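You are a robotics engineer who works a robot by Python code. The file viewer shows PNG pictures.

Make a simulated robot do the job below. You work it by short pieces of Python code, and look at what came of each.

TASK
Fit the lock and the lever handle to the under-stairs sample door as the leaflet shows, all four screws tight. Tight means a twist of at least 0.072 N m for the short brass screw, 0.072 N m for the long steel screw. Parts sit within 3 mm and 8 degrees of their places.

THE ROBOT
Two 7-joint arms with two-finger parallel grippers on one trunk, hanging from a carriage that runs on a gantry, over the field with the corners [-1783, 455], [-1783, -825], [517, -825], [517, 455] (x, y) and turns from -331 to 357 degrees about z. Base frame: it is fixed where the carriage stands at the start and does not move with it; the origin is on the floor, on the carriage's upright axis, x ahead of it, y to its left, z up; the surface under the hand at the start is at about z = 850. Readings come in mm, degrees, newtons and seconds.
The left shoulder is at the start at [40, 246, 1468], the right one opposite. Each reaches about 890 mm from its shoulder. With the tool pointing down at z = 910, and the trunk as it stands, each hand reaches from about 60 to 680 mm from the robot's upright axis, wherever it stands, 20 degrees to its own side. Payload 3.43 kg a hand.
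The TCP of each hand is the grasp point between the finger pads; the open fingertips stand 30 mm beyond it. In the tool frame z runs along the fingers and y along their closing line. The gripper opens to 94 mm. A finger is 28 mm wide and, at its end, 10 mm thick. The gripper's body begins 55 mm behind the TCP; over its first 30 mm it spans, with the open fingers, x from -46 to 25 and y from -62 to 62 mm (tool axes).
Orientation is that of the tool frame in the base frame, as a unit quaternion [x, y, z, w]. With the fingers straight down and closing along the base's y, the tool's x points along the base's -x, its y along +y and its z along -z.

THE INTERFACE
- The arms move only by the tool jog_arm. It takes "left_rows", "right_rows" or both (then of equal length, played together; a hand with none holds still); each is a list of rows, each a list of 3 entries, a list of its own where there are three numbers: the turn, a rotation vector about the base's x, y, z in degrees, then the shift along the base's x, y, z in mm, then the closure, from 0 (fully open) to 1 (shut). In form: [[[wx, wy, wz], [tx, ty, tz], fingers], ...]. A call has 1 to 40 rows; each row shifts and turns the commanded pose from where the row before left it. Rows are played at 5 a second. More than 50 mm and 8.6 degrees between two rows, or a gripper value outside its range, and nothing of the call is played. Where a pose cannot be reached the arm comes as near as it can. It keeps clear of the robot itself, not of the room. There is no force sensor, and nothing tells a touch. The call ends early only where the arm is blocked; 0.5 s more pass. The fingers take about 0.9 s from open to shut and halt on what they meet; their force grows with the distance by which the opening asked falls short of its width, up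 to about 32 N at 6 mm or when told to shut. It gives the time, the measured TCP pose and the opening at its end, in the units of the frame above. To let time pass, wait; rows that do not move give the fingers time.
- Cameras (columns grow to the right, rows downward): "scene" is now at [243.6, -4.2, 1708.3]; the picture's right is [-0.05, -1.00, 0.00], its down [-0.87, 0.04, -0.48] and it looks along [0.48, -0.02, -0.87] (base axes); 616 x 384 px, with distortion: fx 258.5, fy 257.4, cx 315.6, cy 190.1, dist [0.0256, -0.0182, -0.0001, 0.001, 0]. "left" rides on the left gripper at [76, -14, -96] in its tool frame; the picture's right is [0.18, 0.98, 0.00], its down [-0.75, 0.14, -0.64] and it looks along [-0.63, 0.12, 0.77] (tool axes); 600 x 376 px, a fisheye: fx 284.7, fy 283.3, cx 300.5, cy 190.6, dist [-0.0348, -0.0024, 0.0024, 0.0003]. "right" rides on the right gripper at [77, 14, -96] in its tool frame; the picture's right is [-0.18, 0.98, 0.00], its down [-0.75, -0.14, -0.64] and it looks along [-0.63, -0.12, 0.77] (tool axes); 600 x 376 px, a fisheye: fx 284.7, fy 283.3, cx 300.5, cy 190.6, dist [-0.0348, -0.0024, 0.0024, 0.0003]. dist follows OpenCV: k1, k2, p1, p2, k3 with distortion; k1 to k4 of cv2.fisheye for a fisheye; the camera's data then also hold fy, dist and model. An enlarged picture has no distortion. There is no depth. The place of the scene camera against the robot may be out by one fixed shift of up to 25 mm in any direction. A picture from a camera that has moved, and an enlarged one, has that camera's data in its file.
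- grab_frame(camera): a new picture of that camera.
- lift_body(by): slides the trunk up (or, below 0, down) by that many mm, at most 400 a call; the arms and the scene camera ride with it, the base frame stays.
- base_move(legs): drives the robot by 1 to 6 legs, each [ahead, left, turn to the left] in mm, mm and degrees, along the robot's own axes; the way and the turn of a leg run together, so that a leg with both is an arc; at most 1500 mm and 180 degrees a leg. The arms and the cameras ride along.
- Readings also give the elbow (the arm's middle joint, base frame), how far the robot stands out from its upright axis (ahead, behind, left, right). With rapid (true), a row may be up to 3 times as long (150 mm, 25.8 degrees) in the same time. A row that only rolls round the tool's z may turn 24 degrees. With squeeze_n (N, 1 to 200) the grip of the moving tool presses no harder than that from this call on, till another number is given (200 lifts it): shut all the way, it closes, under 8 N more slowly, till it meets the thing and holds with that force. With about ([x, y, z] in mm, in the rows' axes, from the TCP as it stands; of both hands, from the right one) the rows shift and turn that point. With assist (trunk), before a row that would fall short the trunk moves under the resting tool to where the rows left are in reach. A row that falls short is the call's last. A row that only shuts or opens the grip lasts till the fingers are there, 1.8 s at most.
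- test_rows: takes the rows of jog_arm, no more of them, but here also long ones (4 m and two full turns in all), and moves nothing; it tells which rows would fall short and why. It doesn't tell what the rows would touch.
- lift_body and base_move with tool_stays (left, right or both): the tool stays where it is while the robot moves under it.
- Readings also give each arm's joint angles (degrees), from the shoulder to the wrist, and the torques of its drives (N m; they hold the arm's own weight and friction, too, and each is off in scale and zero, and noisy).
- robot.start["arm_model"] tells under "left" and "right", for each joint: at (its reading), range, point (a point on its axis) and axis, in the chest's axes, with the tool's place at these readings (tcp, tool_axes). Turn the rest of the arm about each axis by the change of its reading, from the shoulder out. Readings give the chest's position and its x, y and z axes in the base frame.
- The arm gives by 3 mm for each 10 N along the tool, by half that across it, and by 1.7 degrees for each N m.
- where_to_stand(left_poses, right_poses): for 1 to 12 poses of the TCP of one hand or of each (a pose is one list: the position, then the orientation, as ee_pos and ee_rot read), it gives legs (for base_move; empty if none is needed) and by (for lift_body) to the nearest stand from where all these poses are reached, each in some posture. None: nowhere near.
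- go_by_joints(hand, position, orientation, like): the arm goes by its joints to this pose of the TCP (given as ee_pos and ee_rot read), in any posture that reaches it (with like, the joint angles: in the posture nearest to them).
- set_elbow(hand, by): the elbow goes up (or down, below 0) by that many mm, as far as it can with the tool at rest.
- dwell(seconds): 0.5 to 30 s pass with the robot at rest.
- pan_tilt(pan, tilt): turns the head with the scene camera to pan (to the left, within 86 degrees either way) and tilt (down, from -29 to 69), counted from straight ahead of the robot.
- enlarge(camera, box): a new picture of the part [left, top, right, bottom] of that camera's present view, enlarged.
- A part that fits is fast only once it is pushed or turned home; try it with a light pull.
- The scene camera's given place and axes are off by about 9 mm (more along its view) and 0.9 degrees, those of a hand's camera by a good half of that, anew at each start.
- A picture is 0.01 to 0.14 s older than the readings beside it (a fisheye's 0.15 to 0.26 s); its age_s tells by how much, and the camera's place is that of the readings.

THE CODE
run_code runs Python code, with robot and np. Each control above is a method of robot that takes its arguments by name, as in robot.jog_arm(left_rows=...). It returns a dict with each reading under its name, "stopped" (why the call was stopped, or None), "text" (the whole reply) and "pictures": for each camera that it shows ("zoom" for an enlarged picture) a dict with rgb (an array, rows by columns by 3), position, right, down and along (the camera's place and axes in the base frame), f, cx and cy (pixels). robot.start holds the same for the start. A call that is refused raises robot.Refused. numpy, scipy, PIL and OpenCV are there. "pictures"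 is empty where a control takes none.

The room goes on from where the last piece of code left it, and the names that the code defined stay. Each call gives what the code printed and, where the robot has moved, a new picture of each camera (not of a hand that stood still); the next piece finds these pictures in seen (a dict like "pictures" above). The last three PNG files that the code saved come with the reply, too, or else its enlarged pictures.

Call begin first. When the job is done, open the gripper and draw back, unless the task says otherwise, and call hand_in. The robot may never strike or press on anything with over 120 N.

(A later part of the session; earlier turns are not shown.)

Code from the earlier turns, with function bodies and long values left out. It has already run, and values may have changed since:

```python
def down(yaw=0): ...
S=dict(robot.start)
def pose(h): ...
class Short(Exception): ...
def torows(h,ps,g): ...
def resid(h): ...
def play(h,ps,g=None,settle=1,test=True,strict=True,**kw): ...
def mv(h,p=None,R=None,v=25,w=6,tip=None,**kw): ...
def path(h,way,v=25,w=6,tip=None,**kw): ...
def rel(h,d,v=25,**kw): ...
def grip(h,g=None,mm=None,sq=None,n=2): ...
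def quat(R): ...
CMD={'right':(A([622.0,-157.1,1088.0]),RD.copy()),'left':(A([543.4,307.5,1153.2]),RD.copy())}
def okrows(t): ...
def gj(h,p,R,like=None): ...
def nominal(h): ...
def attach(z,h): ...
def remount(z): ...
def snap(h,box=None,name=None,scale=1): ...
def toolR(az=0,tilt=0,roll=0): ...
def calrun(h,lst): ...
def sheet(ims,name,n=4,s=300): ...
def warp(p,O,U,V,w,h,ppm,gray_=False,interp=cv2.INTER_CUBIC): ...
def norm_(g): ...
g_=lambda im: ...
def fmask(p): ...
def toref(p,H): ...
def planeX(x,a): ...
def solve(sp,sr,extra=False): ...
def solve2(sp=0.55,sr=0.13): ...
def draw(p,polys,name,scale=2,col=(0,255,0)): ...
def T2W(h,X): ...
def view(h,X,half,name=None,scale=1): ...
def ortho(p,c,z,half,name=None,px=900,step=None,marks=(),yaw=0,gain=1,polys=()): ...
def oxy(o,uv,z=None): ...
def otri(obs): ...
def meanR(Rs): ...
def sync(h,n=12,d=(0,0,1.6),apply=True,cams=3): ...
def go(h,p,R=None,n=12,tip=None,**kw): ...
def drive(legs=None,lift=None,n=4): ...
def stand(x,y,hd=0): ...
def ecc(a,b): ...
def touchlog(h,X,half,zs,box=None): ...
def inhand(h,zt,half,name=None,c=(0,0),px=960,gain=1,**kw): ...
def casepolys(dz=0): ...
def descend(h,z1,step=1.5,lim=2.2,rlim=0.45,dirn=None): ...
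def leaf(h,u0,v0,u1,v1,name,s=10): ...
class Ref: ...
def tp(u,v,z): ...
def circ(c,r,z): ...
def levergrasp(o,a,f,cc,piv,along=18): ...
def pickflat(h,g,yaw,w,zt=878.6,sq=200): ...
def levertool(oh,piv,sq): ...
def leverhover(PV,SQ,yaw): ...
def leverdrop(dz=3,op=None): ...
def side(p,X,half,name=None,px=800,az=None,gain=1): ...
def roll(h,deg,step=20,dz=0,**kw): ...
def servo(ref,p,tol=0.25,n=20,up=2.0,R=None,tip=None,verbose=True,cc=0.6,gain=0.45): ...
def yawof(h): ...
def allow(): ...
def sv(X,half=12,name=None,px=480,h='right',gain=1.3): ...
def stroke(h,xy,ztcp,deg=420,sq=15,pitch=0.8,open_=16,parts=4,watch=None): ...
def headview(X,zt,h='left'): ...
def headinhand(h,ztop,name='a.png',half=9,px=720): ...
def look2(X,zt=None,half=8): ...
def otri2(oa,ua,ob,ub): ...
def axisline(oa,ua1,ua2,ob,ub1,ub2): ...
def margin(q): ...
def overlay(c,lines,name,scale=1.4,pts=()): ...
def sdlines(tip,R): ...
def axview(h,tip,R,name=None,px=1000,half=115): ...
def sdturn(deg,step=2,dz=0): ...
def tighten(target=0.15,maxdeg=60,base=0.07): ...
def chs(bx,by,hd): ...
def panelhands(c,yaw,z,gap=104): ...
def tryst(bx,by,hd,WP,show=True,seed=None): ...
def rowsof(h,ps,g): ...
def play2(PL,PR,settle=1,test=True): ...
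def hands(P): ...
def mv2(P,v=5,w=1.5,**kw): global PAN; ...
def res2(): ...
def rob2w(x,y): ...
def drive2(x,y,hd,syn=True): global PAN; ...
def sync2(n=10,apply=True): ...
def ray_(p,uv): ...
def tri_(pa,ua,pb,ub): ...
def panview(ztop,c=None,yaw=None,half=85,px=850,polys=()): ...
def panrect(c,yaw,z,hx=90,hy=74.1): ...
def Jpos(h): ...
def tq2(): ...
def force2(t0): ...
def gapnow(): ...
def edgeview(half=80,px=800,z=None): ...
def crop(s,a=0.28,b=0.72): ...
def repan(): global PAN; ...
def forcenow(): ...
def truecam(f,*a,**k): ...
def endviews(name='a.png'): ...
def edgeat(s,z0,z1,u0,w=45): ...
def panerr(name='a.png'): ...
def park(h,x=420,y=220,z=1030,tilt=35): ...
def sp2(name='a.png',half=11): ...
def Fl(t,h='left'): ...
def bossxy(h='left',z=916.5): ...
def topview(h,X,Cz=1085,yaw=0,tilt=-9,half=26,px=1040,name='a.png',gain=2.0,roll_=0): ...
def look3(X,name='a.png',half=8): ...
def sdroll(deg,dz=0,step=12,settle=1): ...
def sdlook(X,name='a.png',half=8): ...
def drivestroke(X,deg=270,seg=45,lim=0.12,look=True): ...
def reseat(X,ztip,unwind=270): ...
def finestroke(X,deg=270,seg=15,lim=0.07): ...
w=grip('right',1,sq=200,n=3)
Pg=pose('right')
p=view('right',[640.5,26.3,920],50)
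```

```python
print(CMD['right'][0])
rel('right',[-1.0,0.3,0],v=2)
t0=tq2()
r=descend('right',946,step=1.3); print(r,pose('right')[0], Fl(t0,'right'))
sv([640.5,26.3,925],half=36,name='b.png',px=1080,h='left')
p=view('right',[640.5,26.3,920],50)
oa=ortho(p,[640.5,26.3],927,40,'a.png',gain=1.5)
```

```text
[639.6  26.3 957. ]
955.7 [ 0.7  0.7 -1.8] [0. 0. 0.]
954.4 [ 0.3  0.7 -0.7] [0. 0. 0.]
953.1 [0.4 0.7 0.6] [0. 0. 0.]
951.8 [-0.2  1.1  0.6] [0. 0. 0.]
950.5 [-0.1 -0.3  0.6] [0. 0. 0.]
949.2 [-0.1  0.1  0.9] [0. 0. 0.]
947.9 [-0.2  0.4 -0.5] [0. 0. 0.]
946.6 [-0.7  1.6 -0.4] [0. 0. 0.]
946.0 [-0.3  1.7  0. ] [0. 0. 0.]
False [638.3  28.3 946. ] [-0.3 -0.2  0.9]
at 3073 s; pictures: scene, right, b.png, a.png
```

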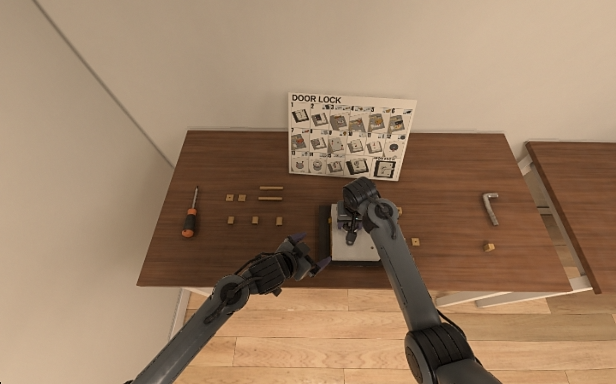

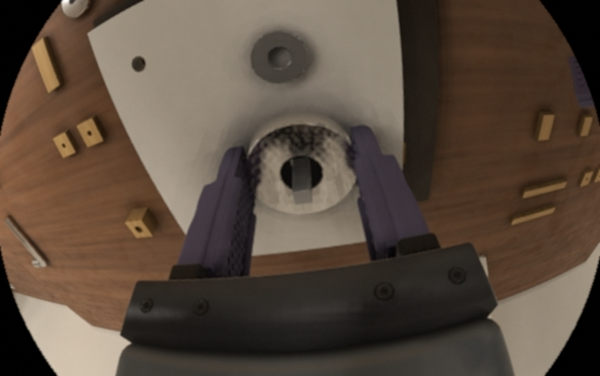

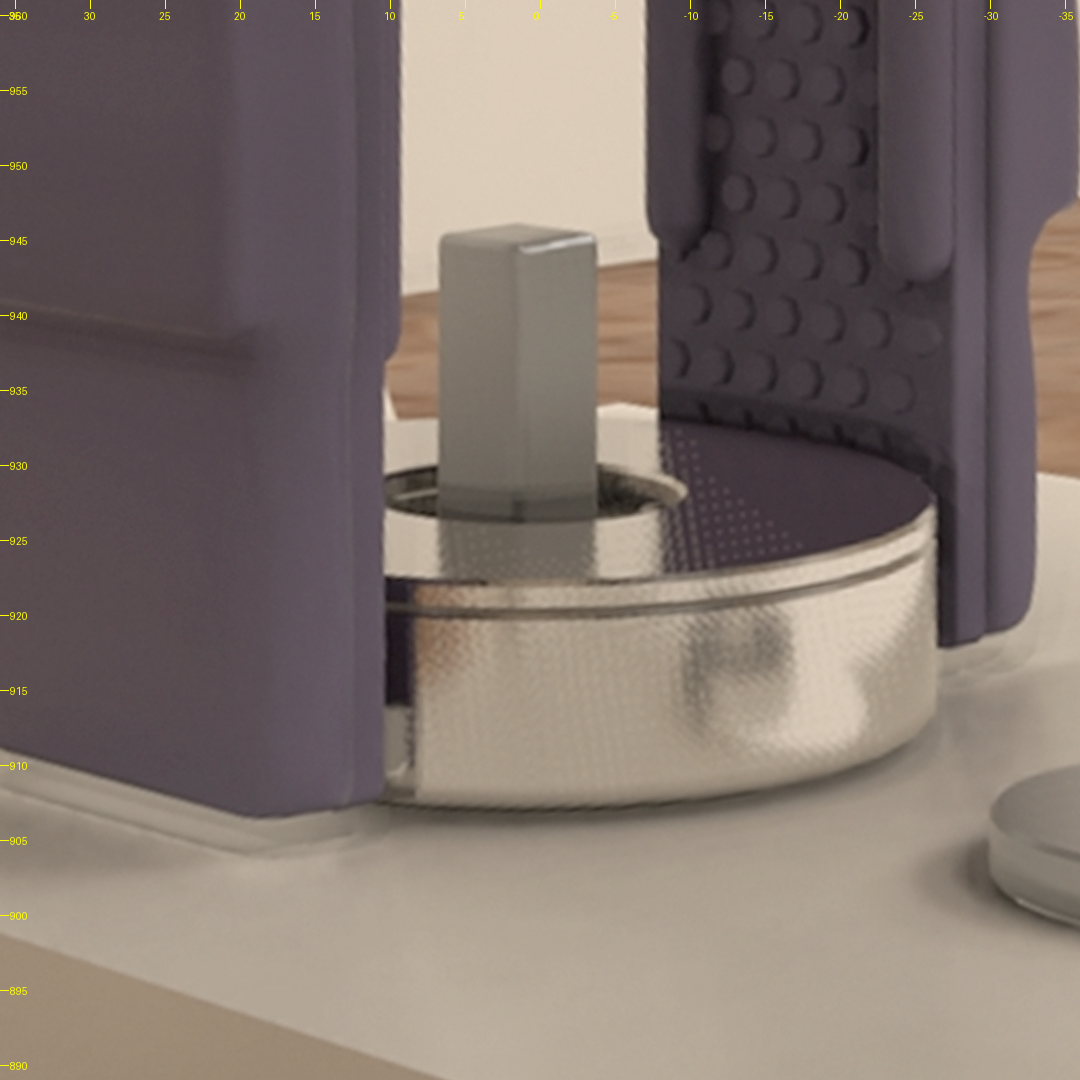

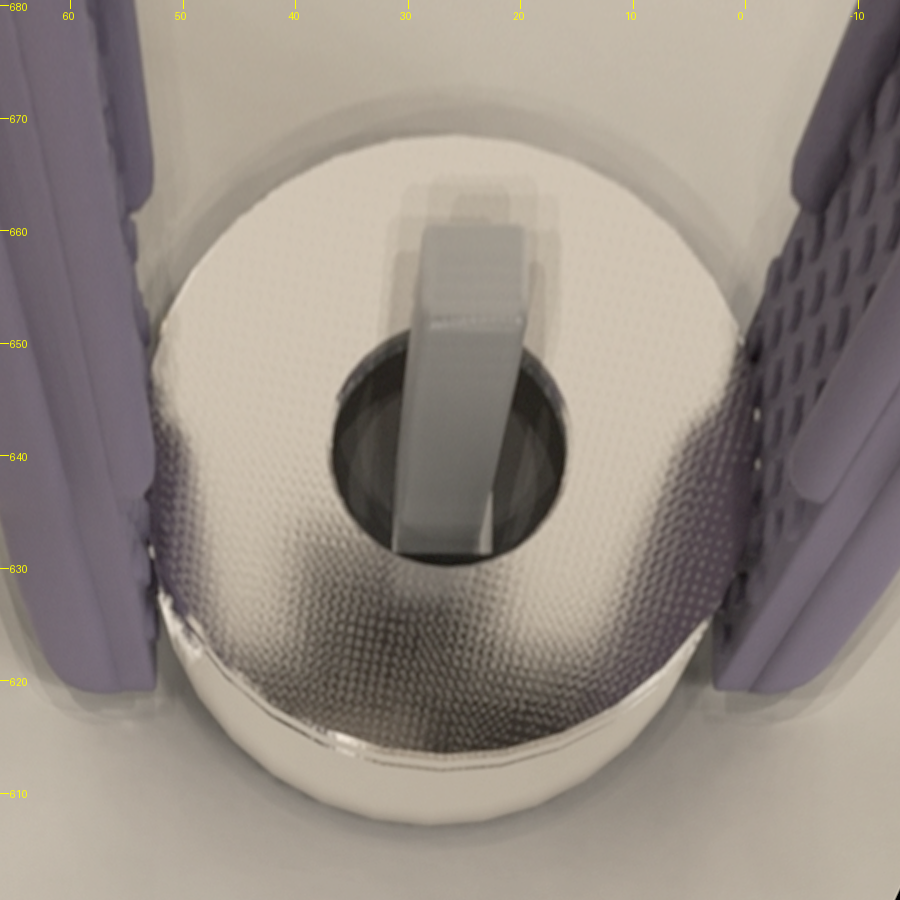

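```python
for k in range(9):
    rel('right',[0,0,-1.2],v=2)
    F=Fl(t0,'right'); print(round(CMD['right'][0][2],1), pose('right')[0], F)
    if abs(F[2])>20: break
sv([640.5,26.3,925],half=36,name='b.png',px=1080,h='left')
```

```text
944.8 [639.   26.6 945.4] [-1.9 -0.7  0.6]
943.6 [639.   26.6 945.3] [ 0.8 -0.2 -3.4]
942.4 [639.   26.6 945.3] [  5.8  -0.7 -11.6]
941.2 [639.1  26.6 945.3] [  5.6  -0.2 -12.7]
OFF right (array([0.5, 0. , 5.3]), array([0.23, 0.23, 0.11]))
940.0 [639.1  26.6 945.3] [  5.9   0.3 -15.2]
OFF right (array([0.5, 0. , 6.5]), array([0.23, 0.23, 0.11]))
938.8 [639.1  26.6 945.3] [  6.3   0.5 -17.5]
OFF right (array([0.5, 0.1, 7.7]), array([0.23, 0.23, 0.11]))
937.6 [639.1  26.7 945.3] [  7.6   0.5 -20.1]
at 3077 s; pictures: scene, b.png
```

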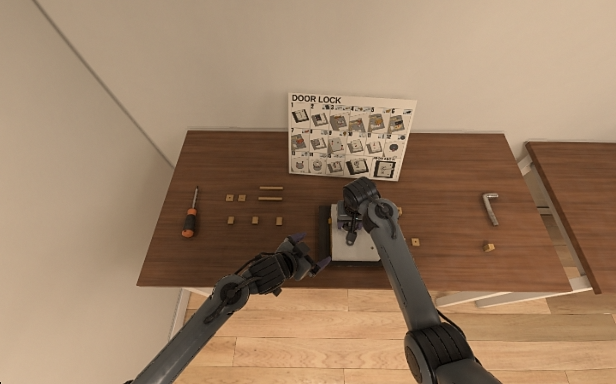

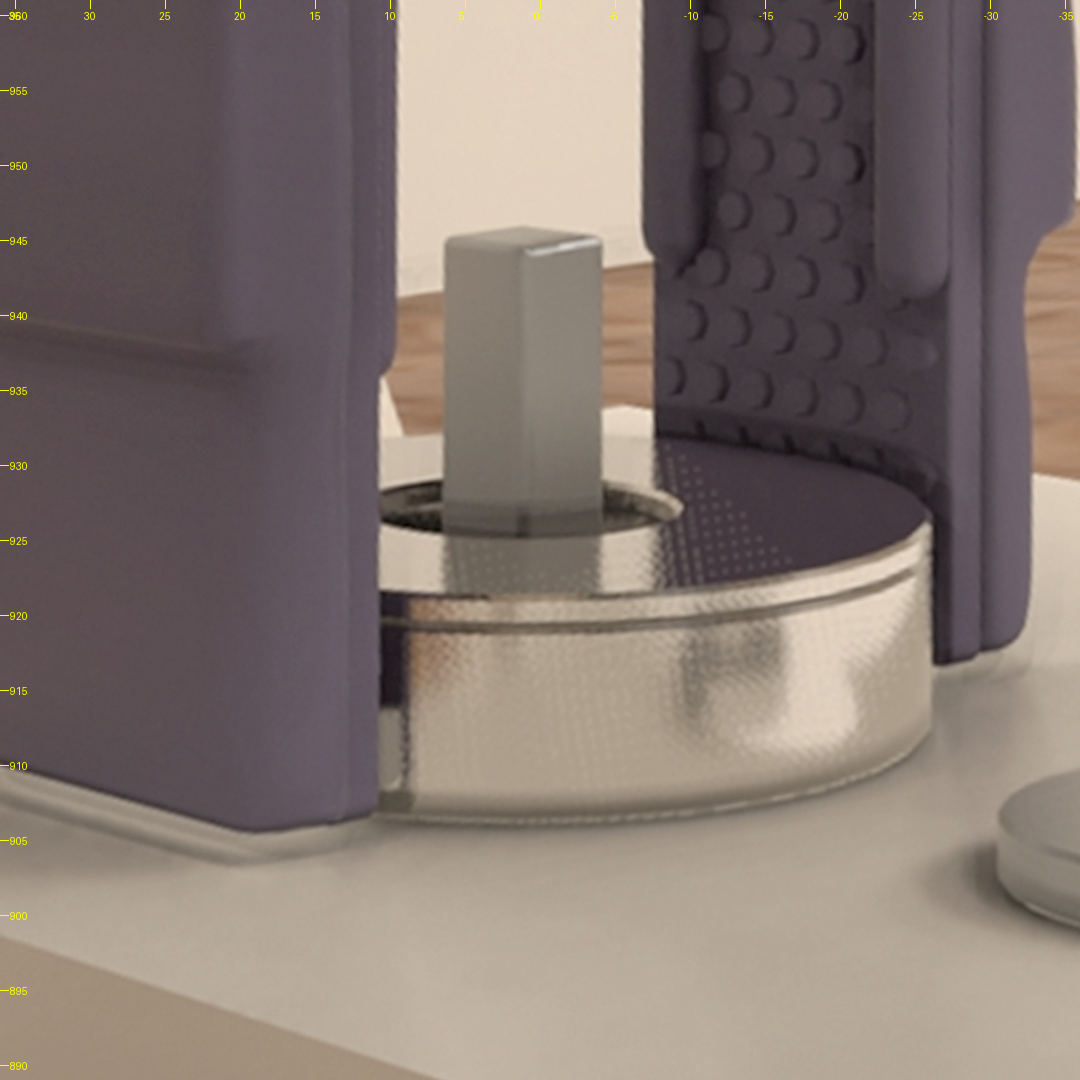

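```python
for z in [942,945.3,946.5,947.7,948.9]:
    mv('right',[CMD['right'][0][0],CMD['right'][0][1],z],v=2)
    F=Fl(t0,'right'); print(round(CMD['right'][0][2],1), pose('right')[0], F)
sv([640.5,26.3,925],half=36,name='b.png',px=1080,h='left')
```

```text
942.0 [639.2  26.7 945.3] [  5.2  -0.1 -10.3]
945.3 [639.2  26.7 945.3] [ 1.4  0.3 -2. ]
946.5 [638.9  27.  945.8] [-2.3 -1.1  4.9]
947.7 [639.3  27.3 947. ] [ 1.7  0.3 -1.4]
948.9 [637.6  26.1 948.8] [ 0.5  0.5 -0.7]
at 3080 s; pictures: scene, right, b.png
```

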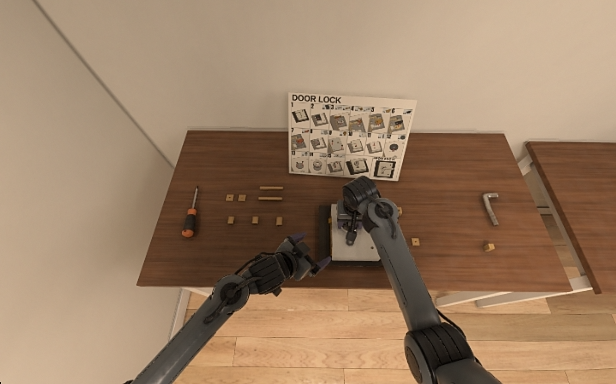

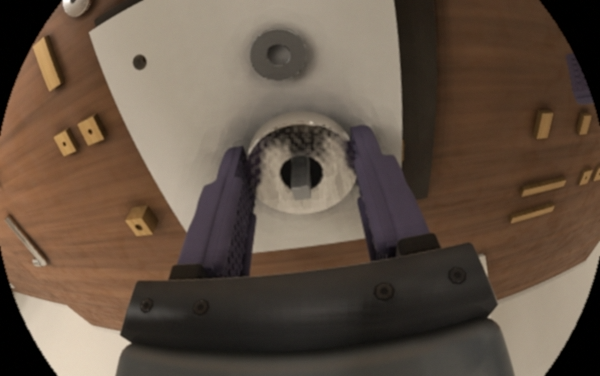

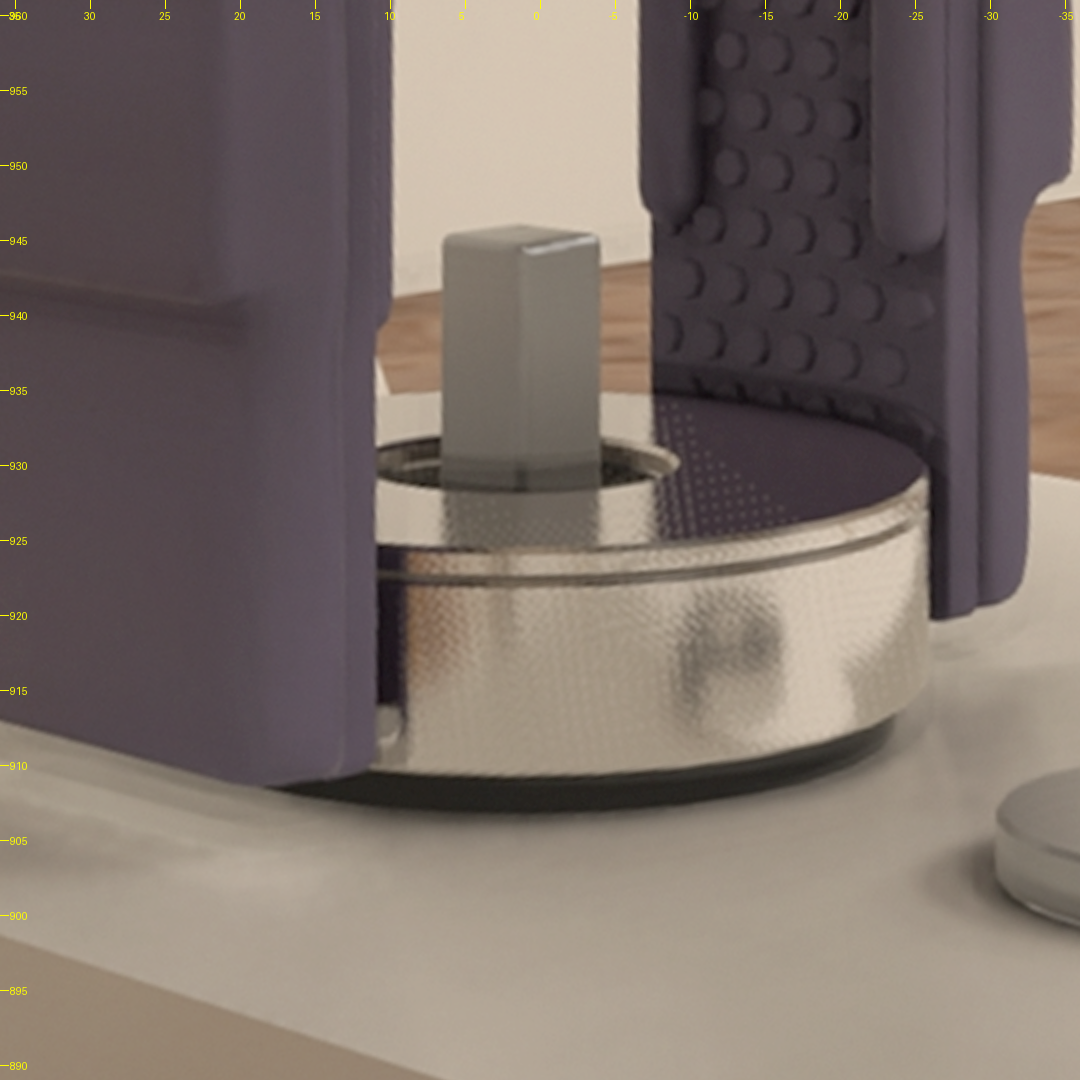

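```python
for z in [947,945.3,943.5,941,939]:
    mv('right',[638.9,26.7,z],v=2)
    F=Fl(t0,'right'); print(round(CMD['right'][0][2],1), pose('right')[0], F)
mv('right',[638.9,26.7,944.6],v=2)
grip('right',mm=58,n=3); grip('right',mm=72,n=2)
rel('right',[0,0,12],v=4); rel('right',[0,0,35],v=12)
sv([640.5,26.3,925],half=36,name='b.png',px=1080,h='left')
p=view('right',[640.5,26.3,920],50)
oa=ortho(p,[640.5,26.3],927,40,'a.png',gain=1.5,polys=[circ([640.5,26.3],27,927)])
```

```text
947.0 [639.2  26.7 946.4] [ 1.  -0.6 -0.3]
945.3 [639.   27.9 946.3] [ 0.2 -0.6 -0.7]
943.5 [640.1  27.6 944.6] [ 1.5 -0.  -3.9]
941.0 [640.2  27.6 944.6] [  7.    2.5 -13.7]
OFF right (array([1.4, 0.9, 5.6]), array([-0.  ,  0.23,  0.  ]))
939.0 [640.3  27.6 944.6] [ 10.6   1.7 -19.9]
at 3088 s; pictures: scene, right, b.png, a.png
```

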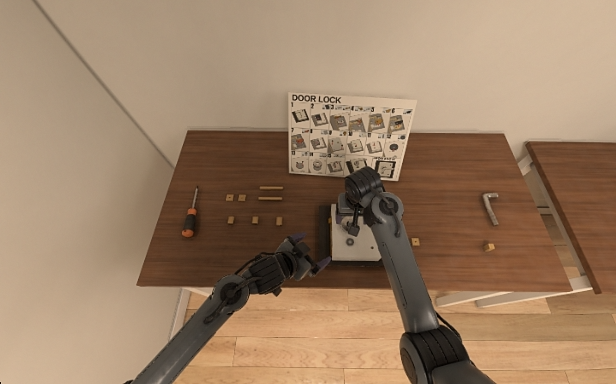

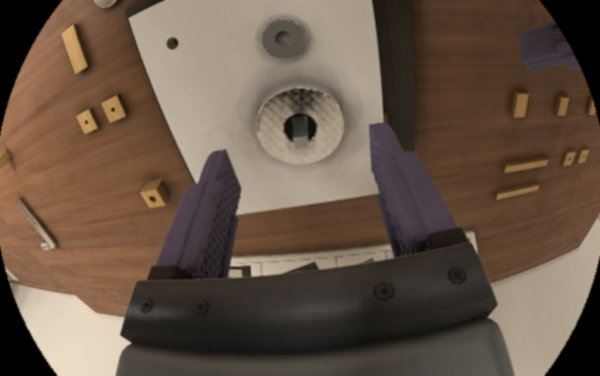

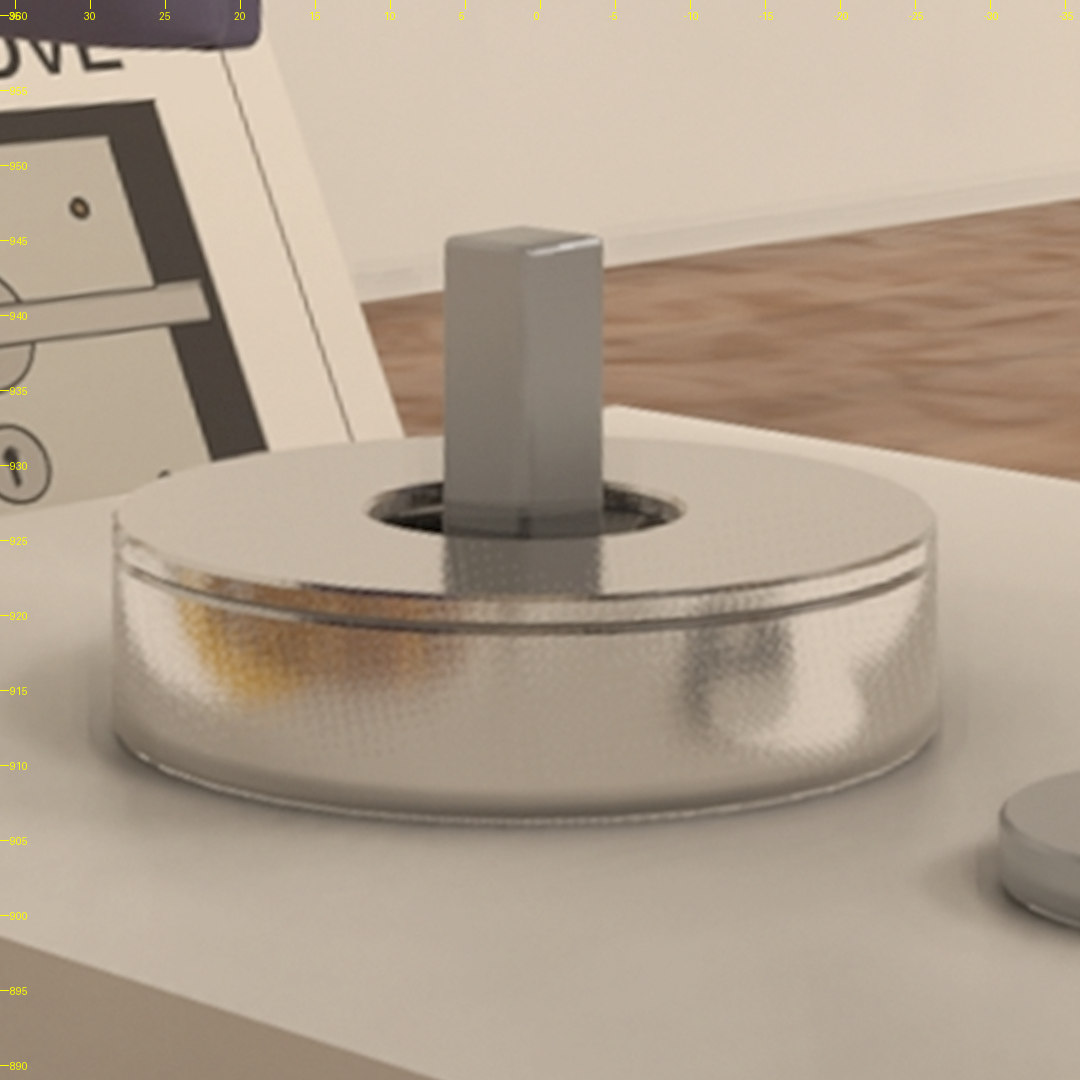

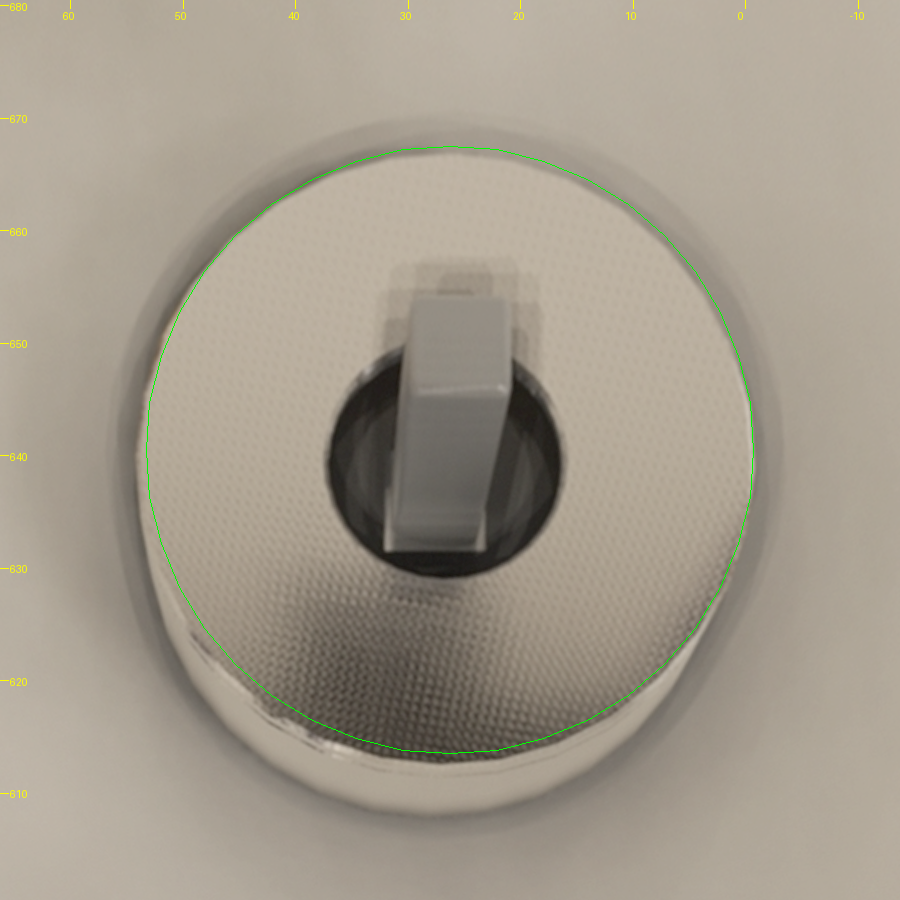

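```python
mv('right',[620,-20,1000],down(0),v=20)
mv('left',[540,200,1010],toolR(-45,45,0),v=20)
stand(20,110)
go('right',[520,-120,950],down(0),v=20)
p=view('right',[497,-120,853],35)
oa=ortho(p,[497,-120],856,30,'a.png',gain=1.5)
print(allow())
```

```text
drive None [18.3, 109.2, 0.6] [18.7, 109.5, 1466.1] []
[' [240.0, -240.0]']
at 3107 s; pictures: scene, right, left, a.png
```

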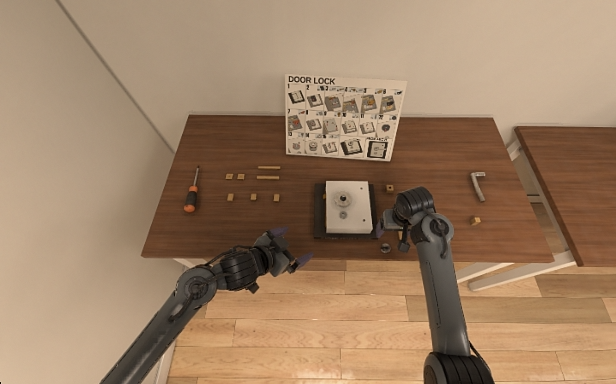

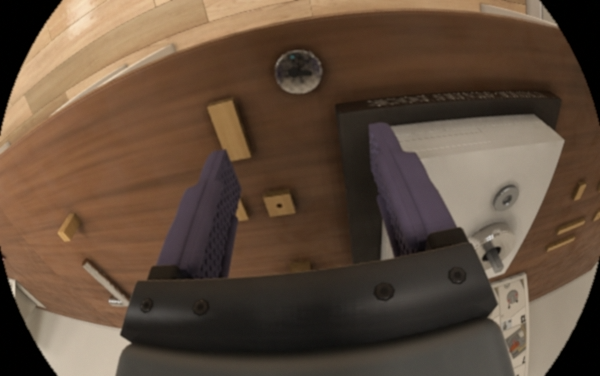

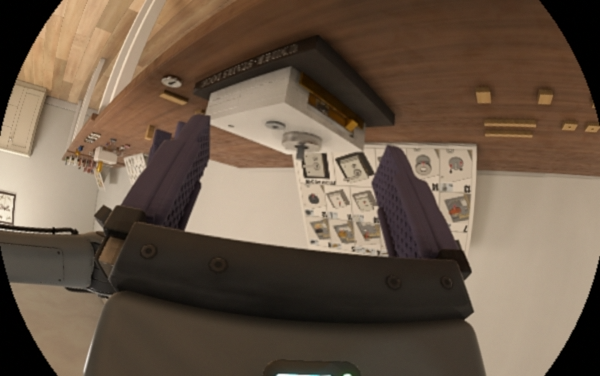

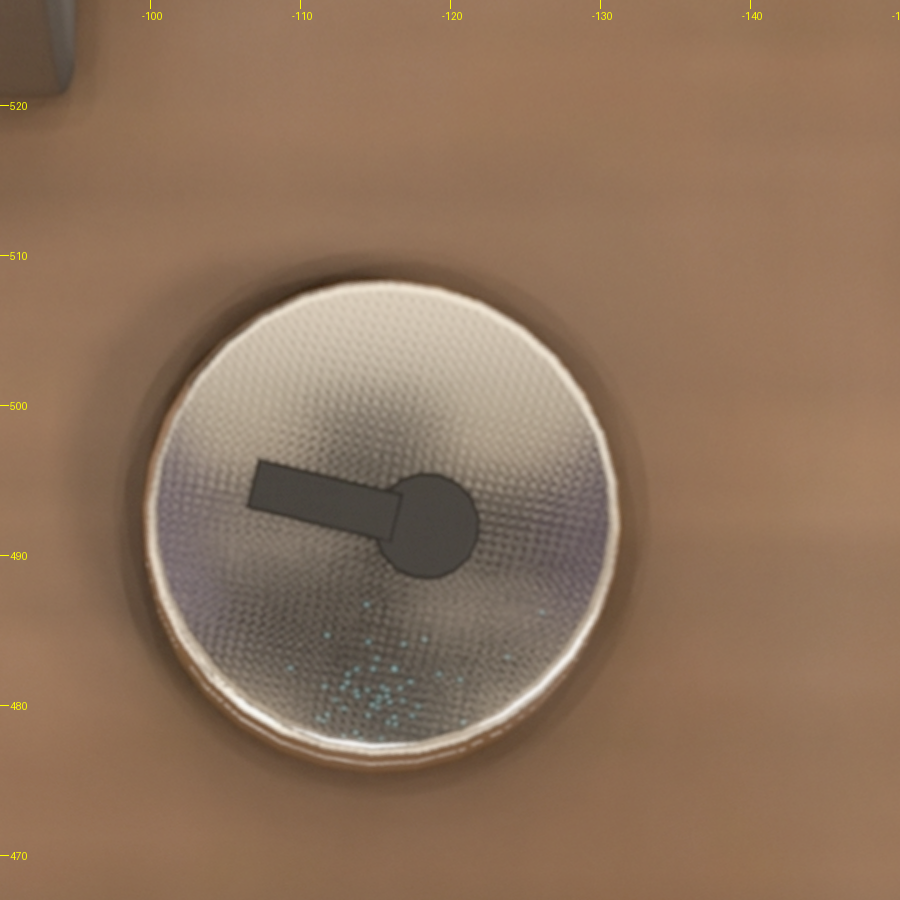

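```python
oa1=oa
grip('right',mm=44,n=2)
mv('right',[492.5,-115.5,950],down(0),v=15)
mv('right',[492.5,-115.5,950],down(-52),w=8); go('right',[492.5,-115.5,930],down(-103.5),w=8)
p=view('right',[492.5,-115.5,853],35)
ob=ortho(p,[492.5,-115.5],856,30,'a.png',gain=1.5)
print(allow(), S['right_joint angles'])
```

```text
[' [140.0, -350.0]'] [7.7, 0.0, -7.5, 84.7, 25.1, -92.5, 86.5]
at 3120 s; pictures: scene, right, a.png
```

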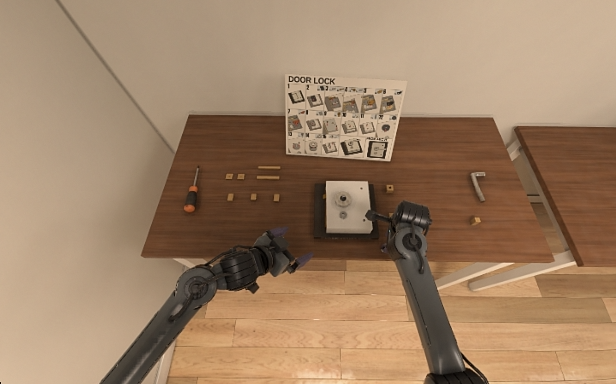

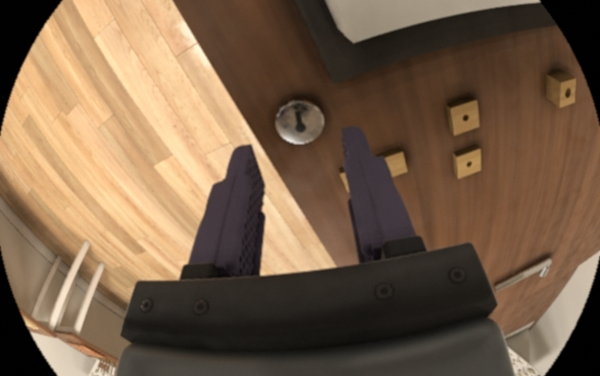

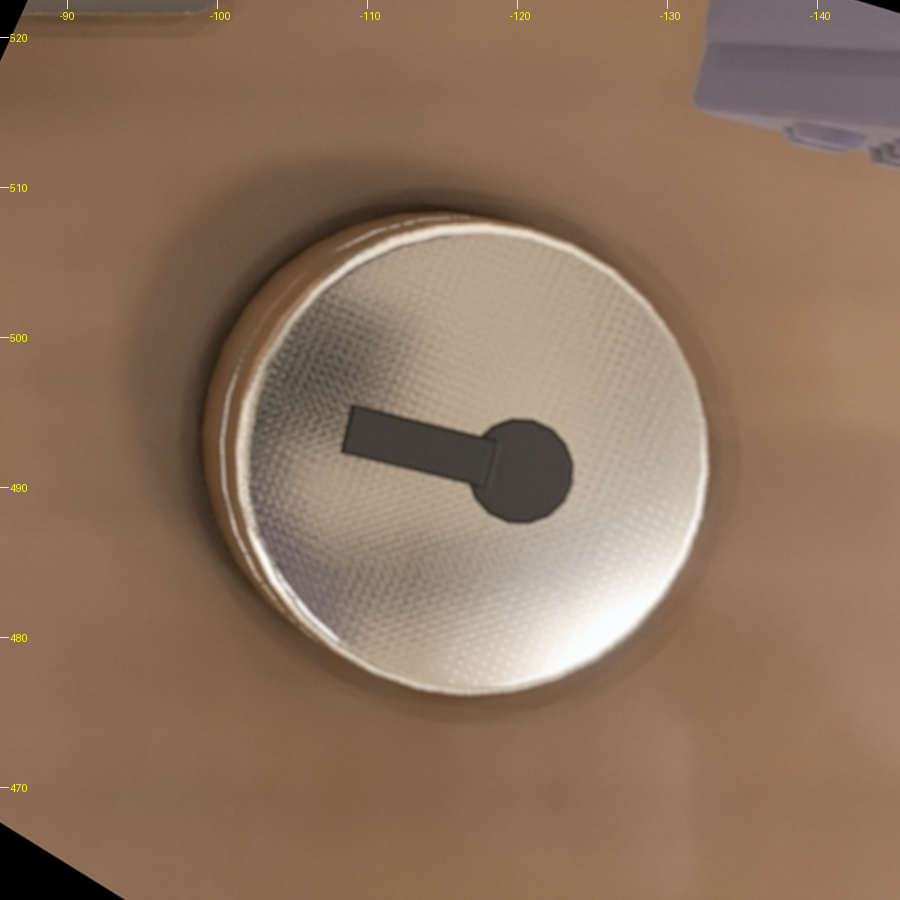

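```python
go('right',[492.2,-115.7,895],down(-103.5),v=10)
go('right',[492.2,-115.7,880.3],down(-103.5),v=5)
print(pose('right')[0])
inhand('right',23,30,'b.png',gain=1.3)
grip('right',1,sq=10,n=4); w=grip('right',1,sq=200,n=3); print(w)
print(pose('right')[0])
rel('right',[0,0,10],v=4); rel('right',[0,0,40],v=12)
inhand('right',23,25,'a.png',gain=1.3)
```

```text
[ 492.4 -115.4  879.5]
30.9
[ 492.1 -115.5  879.4]
at 3143 s; pictures: scene, right, b.png, a.png
```

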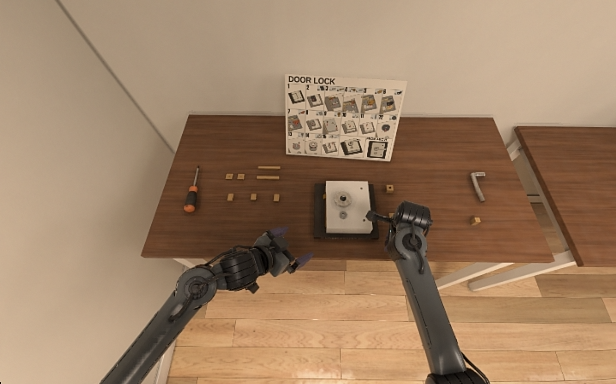

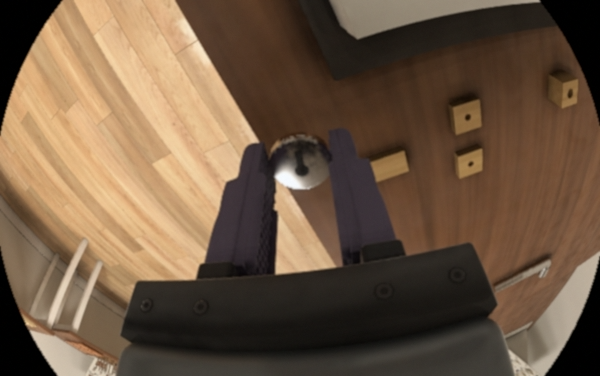

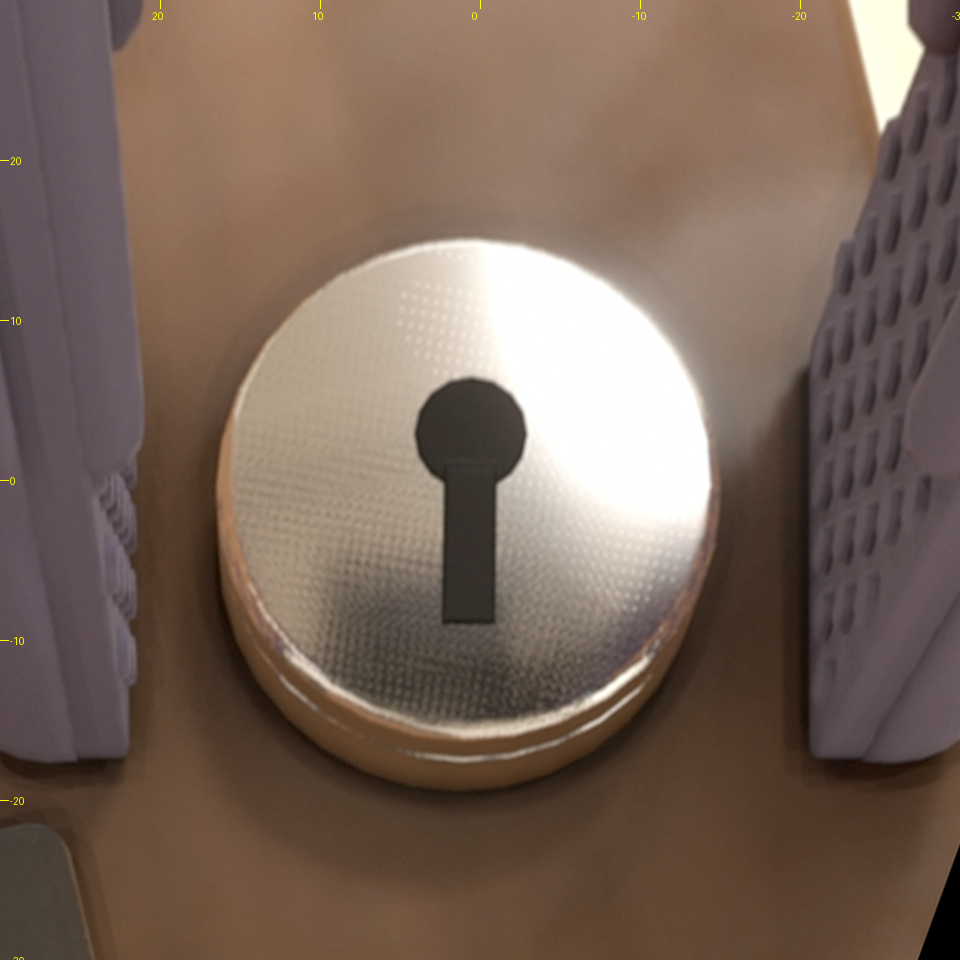

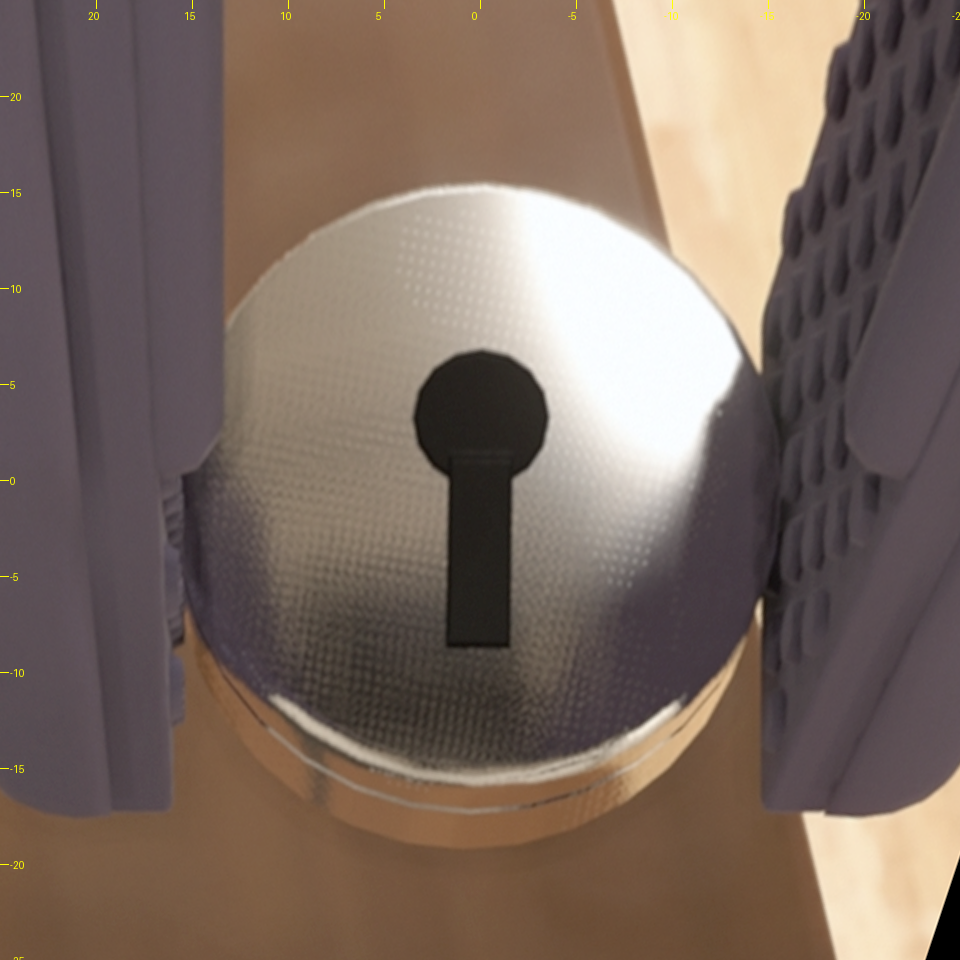

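```python
mv('right',[495,-115,970],down(-103.5),v=15)
mv('right',[520,-80,975],down(-52),w=8); mv('right',[560,-20,975],down(0.4),w=8)
go('right',[584.0,27.0,965],down(0.4),v=12)
p=view('right',[584.3,27.2,916],35)
oa=ortho(p,[584.3,27.2],916.5,30,'c.png',gain=1.5,polys=[circ([584.3,27.2],12.5,916.5)])
go('left',[480,130,965],toolR(-42,45,0),v=15)
go('right',[584.0,27.0,949],down(0.4),v=5)
sv([584.3,27.2,918],half=26,name='b.png',px=1040,h='left')
p=view('right',[584.3,27.2,918],35)
oa=ortho(p,[584.3,27.2],916.5,26,'a.png',gain=1.5,px=1040,polys=[circ([584.3,27.2],12.5,916.5)])
print(pose('right'))
```

```text
(array([584.5,  26.9, 950.4]), array([[-1.,  0.,  0.],
       [-0.,  1., -0.],
       [-0., -0., -1.]]))
at 3176 s; pictures: scene, right, left, c.png, b.png, a.png
```

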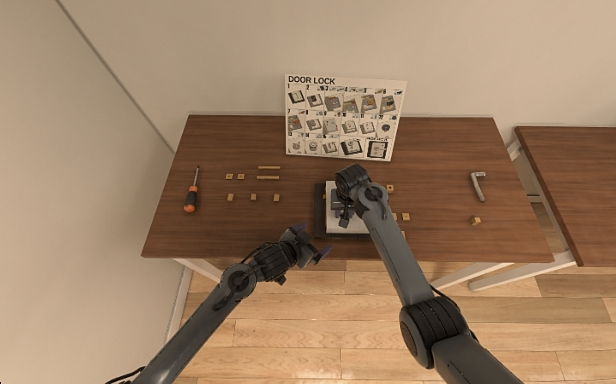

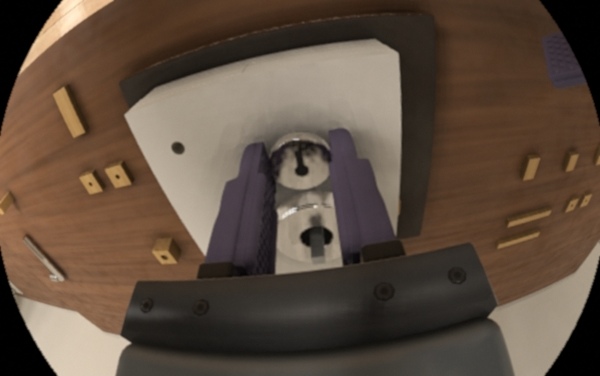

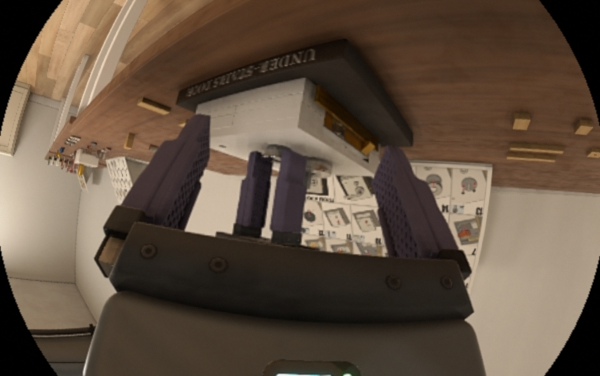

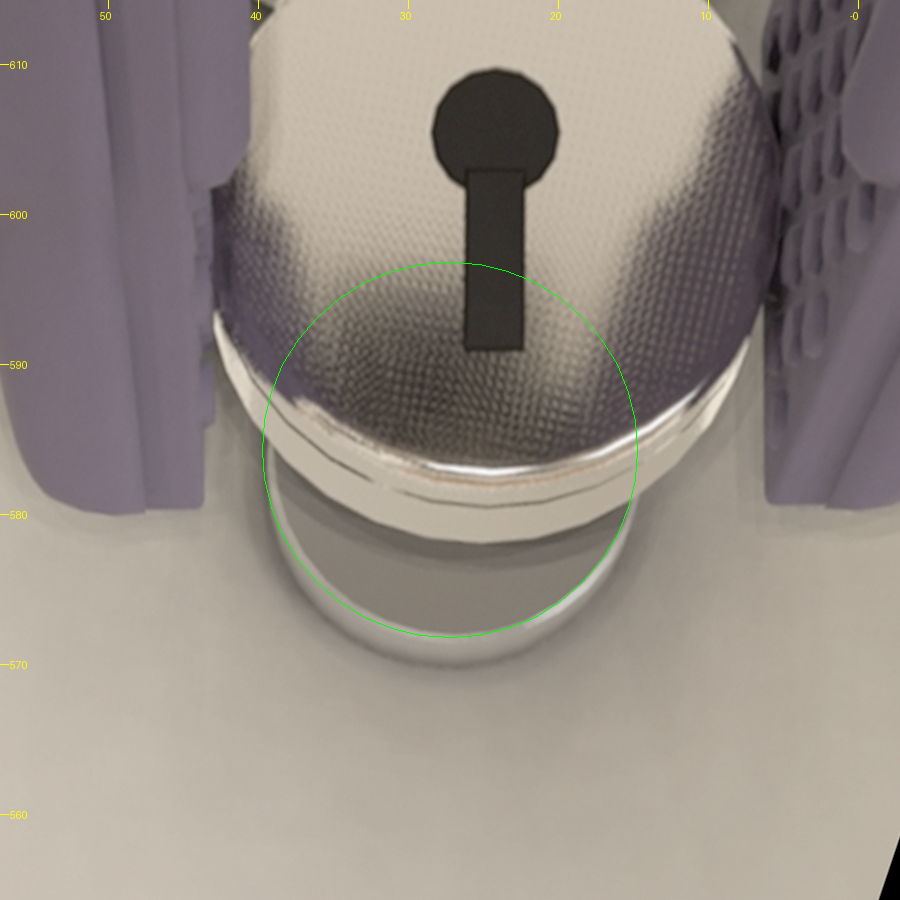

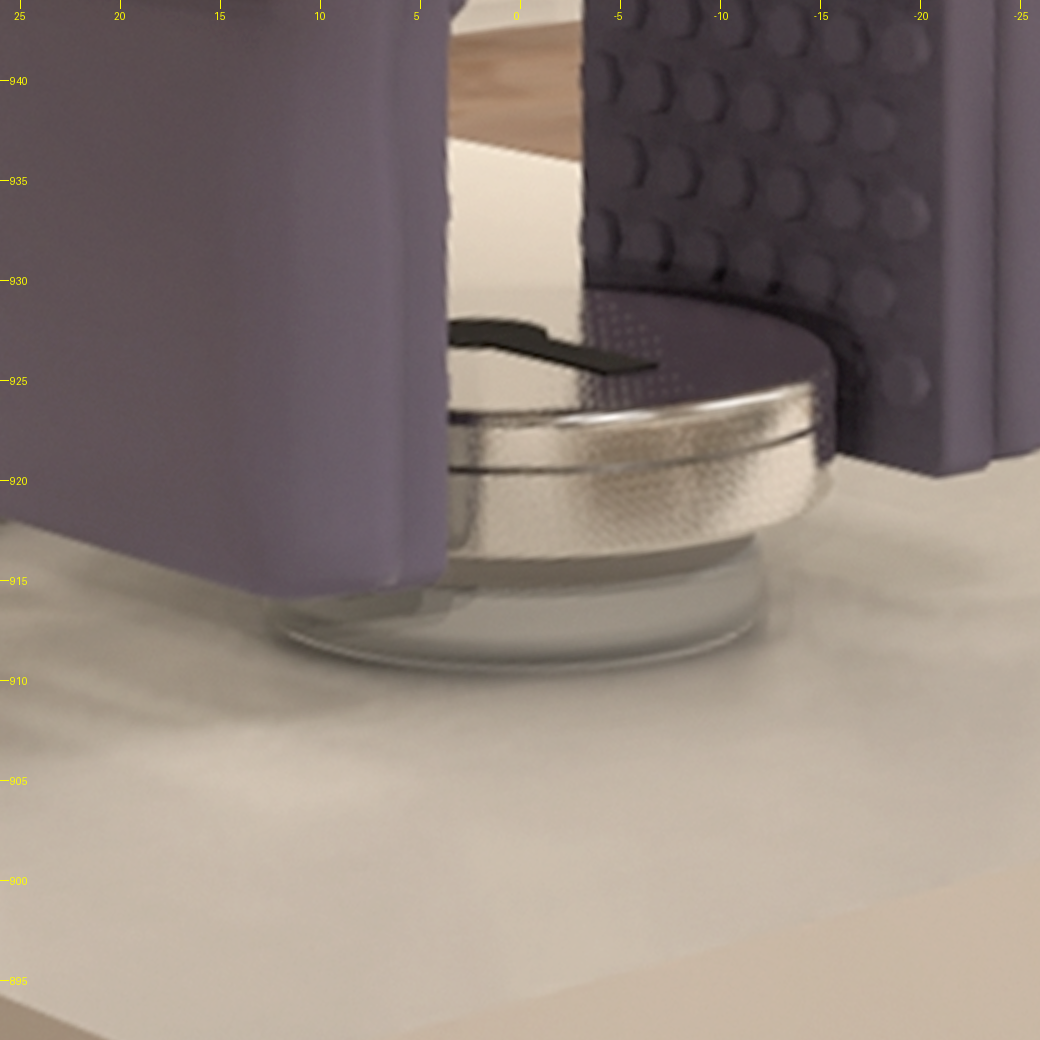

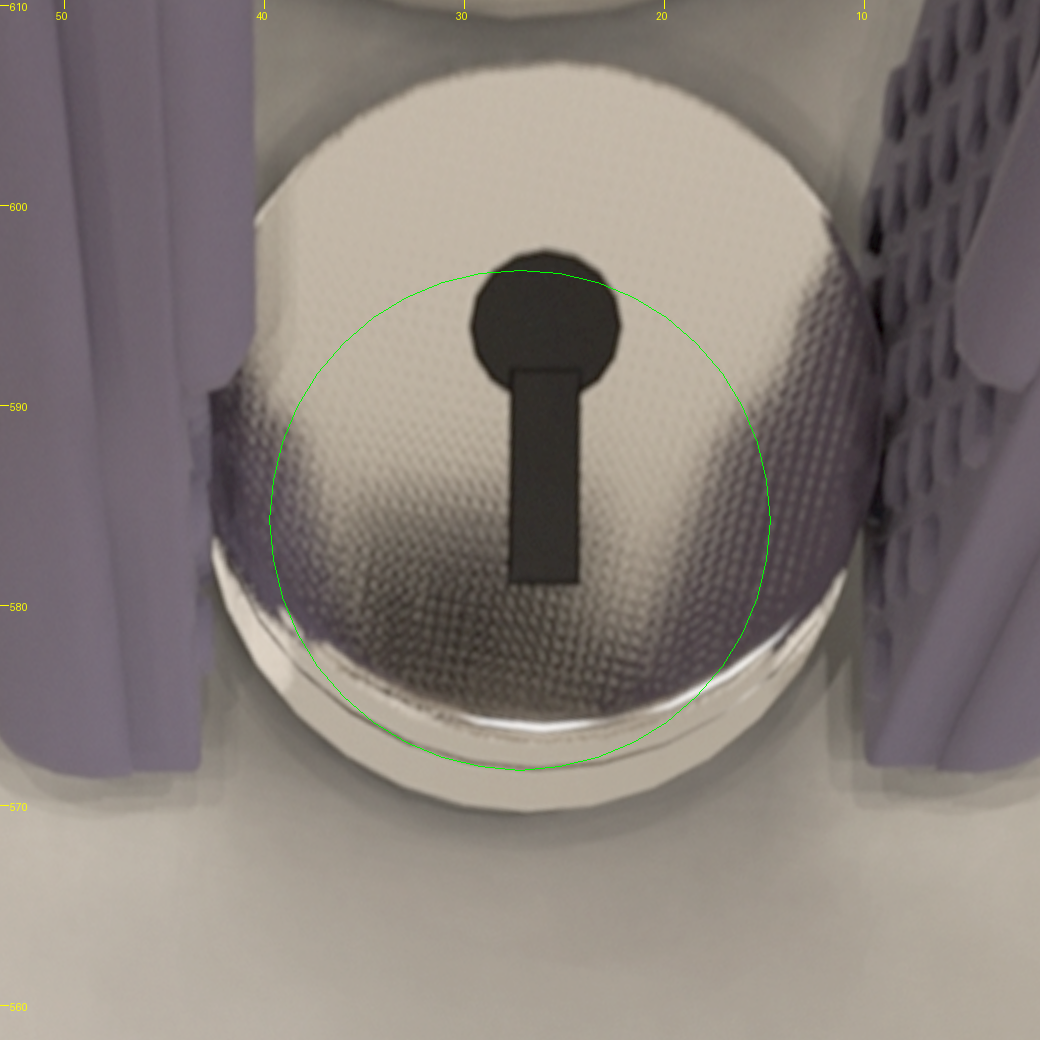

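```python
rel('right',[0.4,0.1,0],v=2)
t0=tq2()
for k in range(12):
    rel('right',[0,0,-1.1],v=2)
    F=Fl(t0,'right'); print(round(CMD['right'][0][2],1), pose('right')[0], F)
    if pose('right')[0][2]-CMD['right'][0][2]>2.6: break
sv([584.3,27.2,918],half=26,name='b.png',px=1040,h='left')
```

```text
947.9 [584.4  28.3 948. ] [ 1.6 -0.2 -0.3]
946.8 [584.6  28.3 948.1] [ 0.8 -0.2  0.4]
945.7 [584.2  27.4 946.6] [ 0.8 -1.4 -0.2]
944.6 [583.7  27.4 945.5] [ 1.9 -0.7  0.3]
943.5 [584.   28.5 943.3] [ 1.5  0.2 -2.4]
942.4 [584.   28.5 943.4] [  7.3   1.3 -10.3]
941.3 [583.8  28.6 943.4] [  6.5   1.6 -10.6]
940.2 [583.8  28.6 943.4] [  6.   -0.2 -10.8]
at 3181 s; pictures: scene, right, b.png
```

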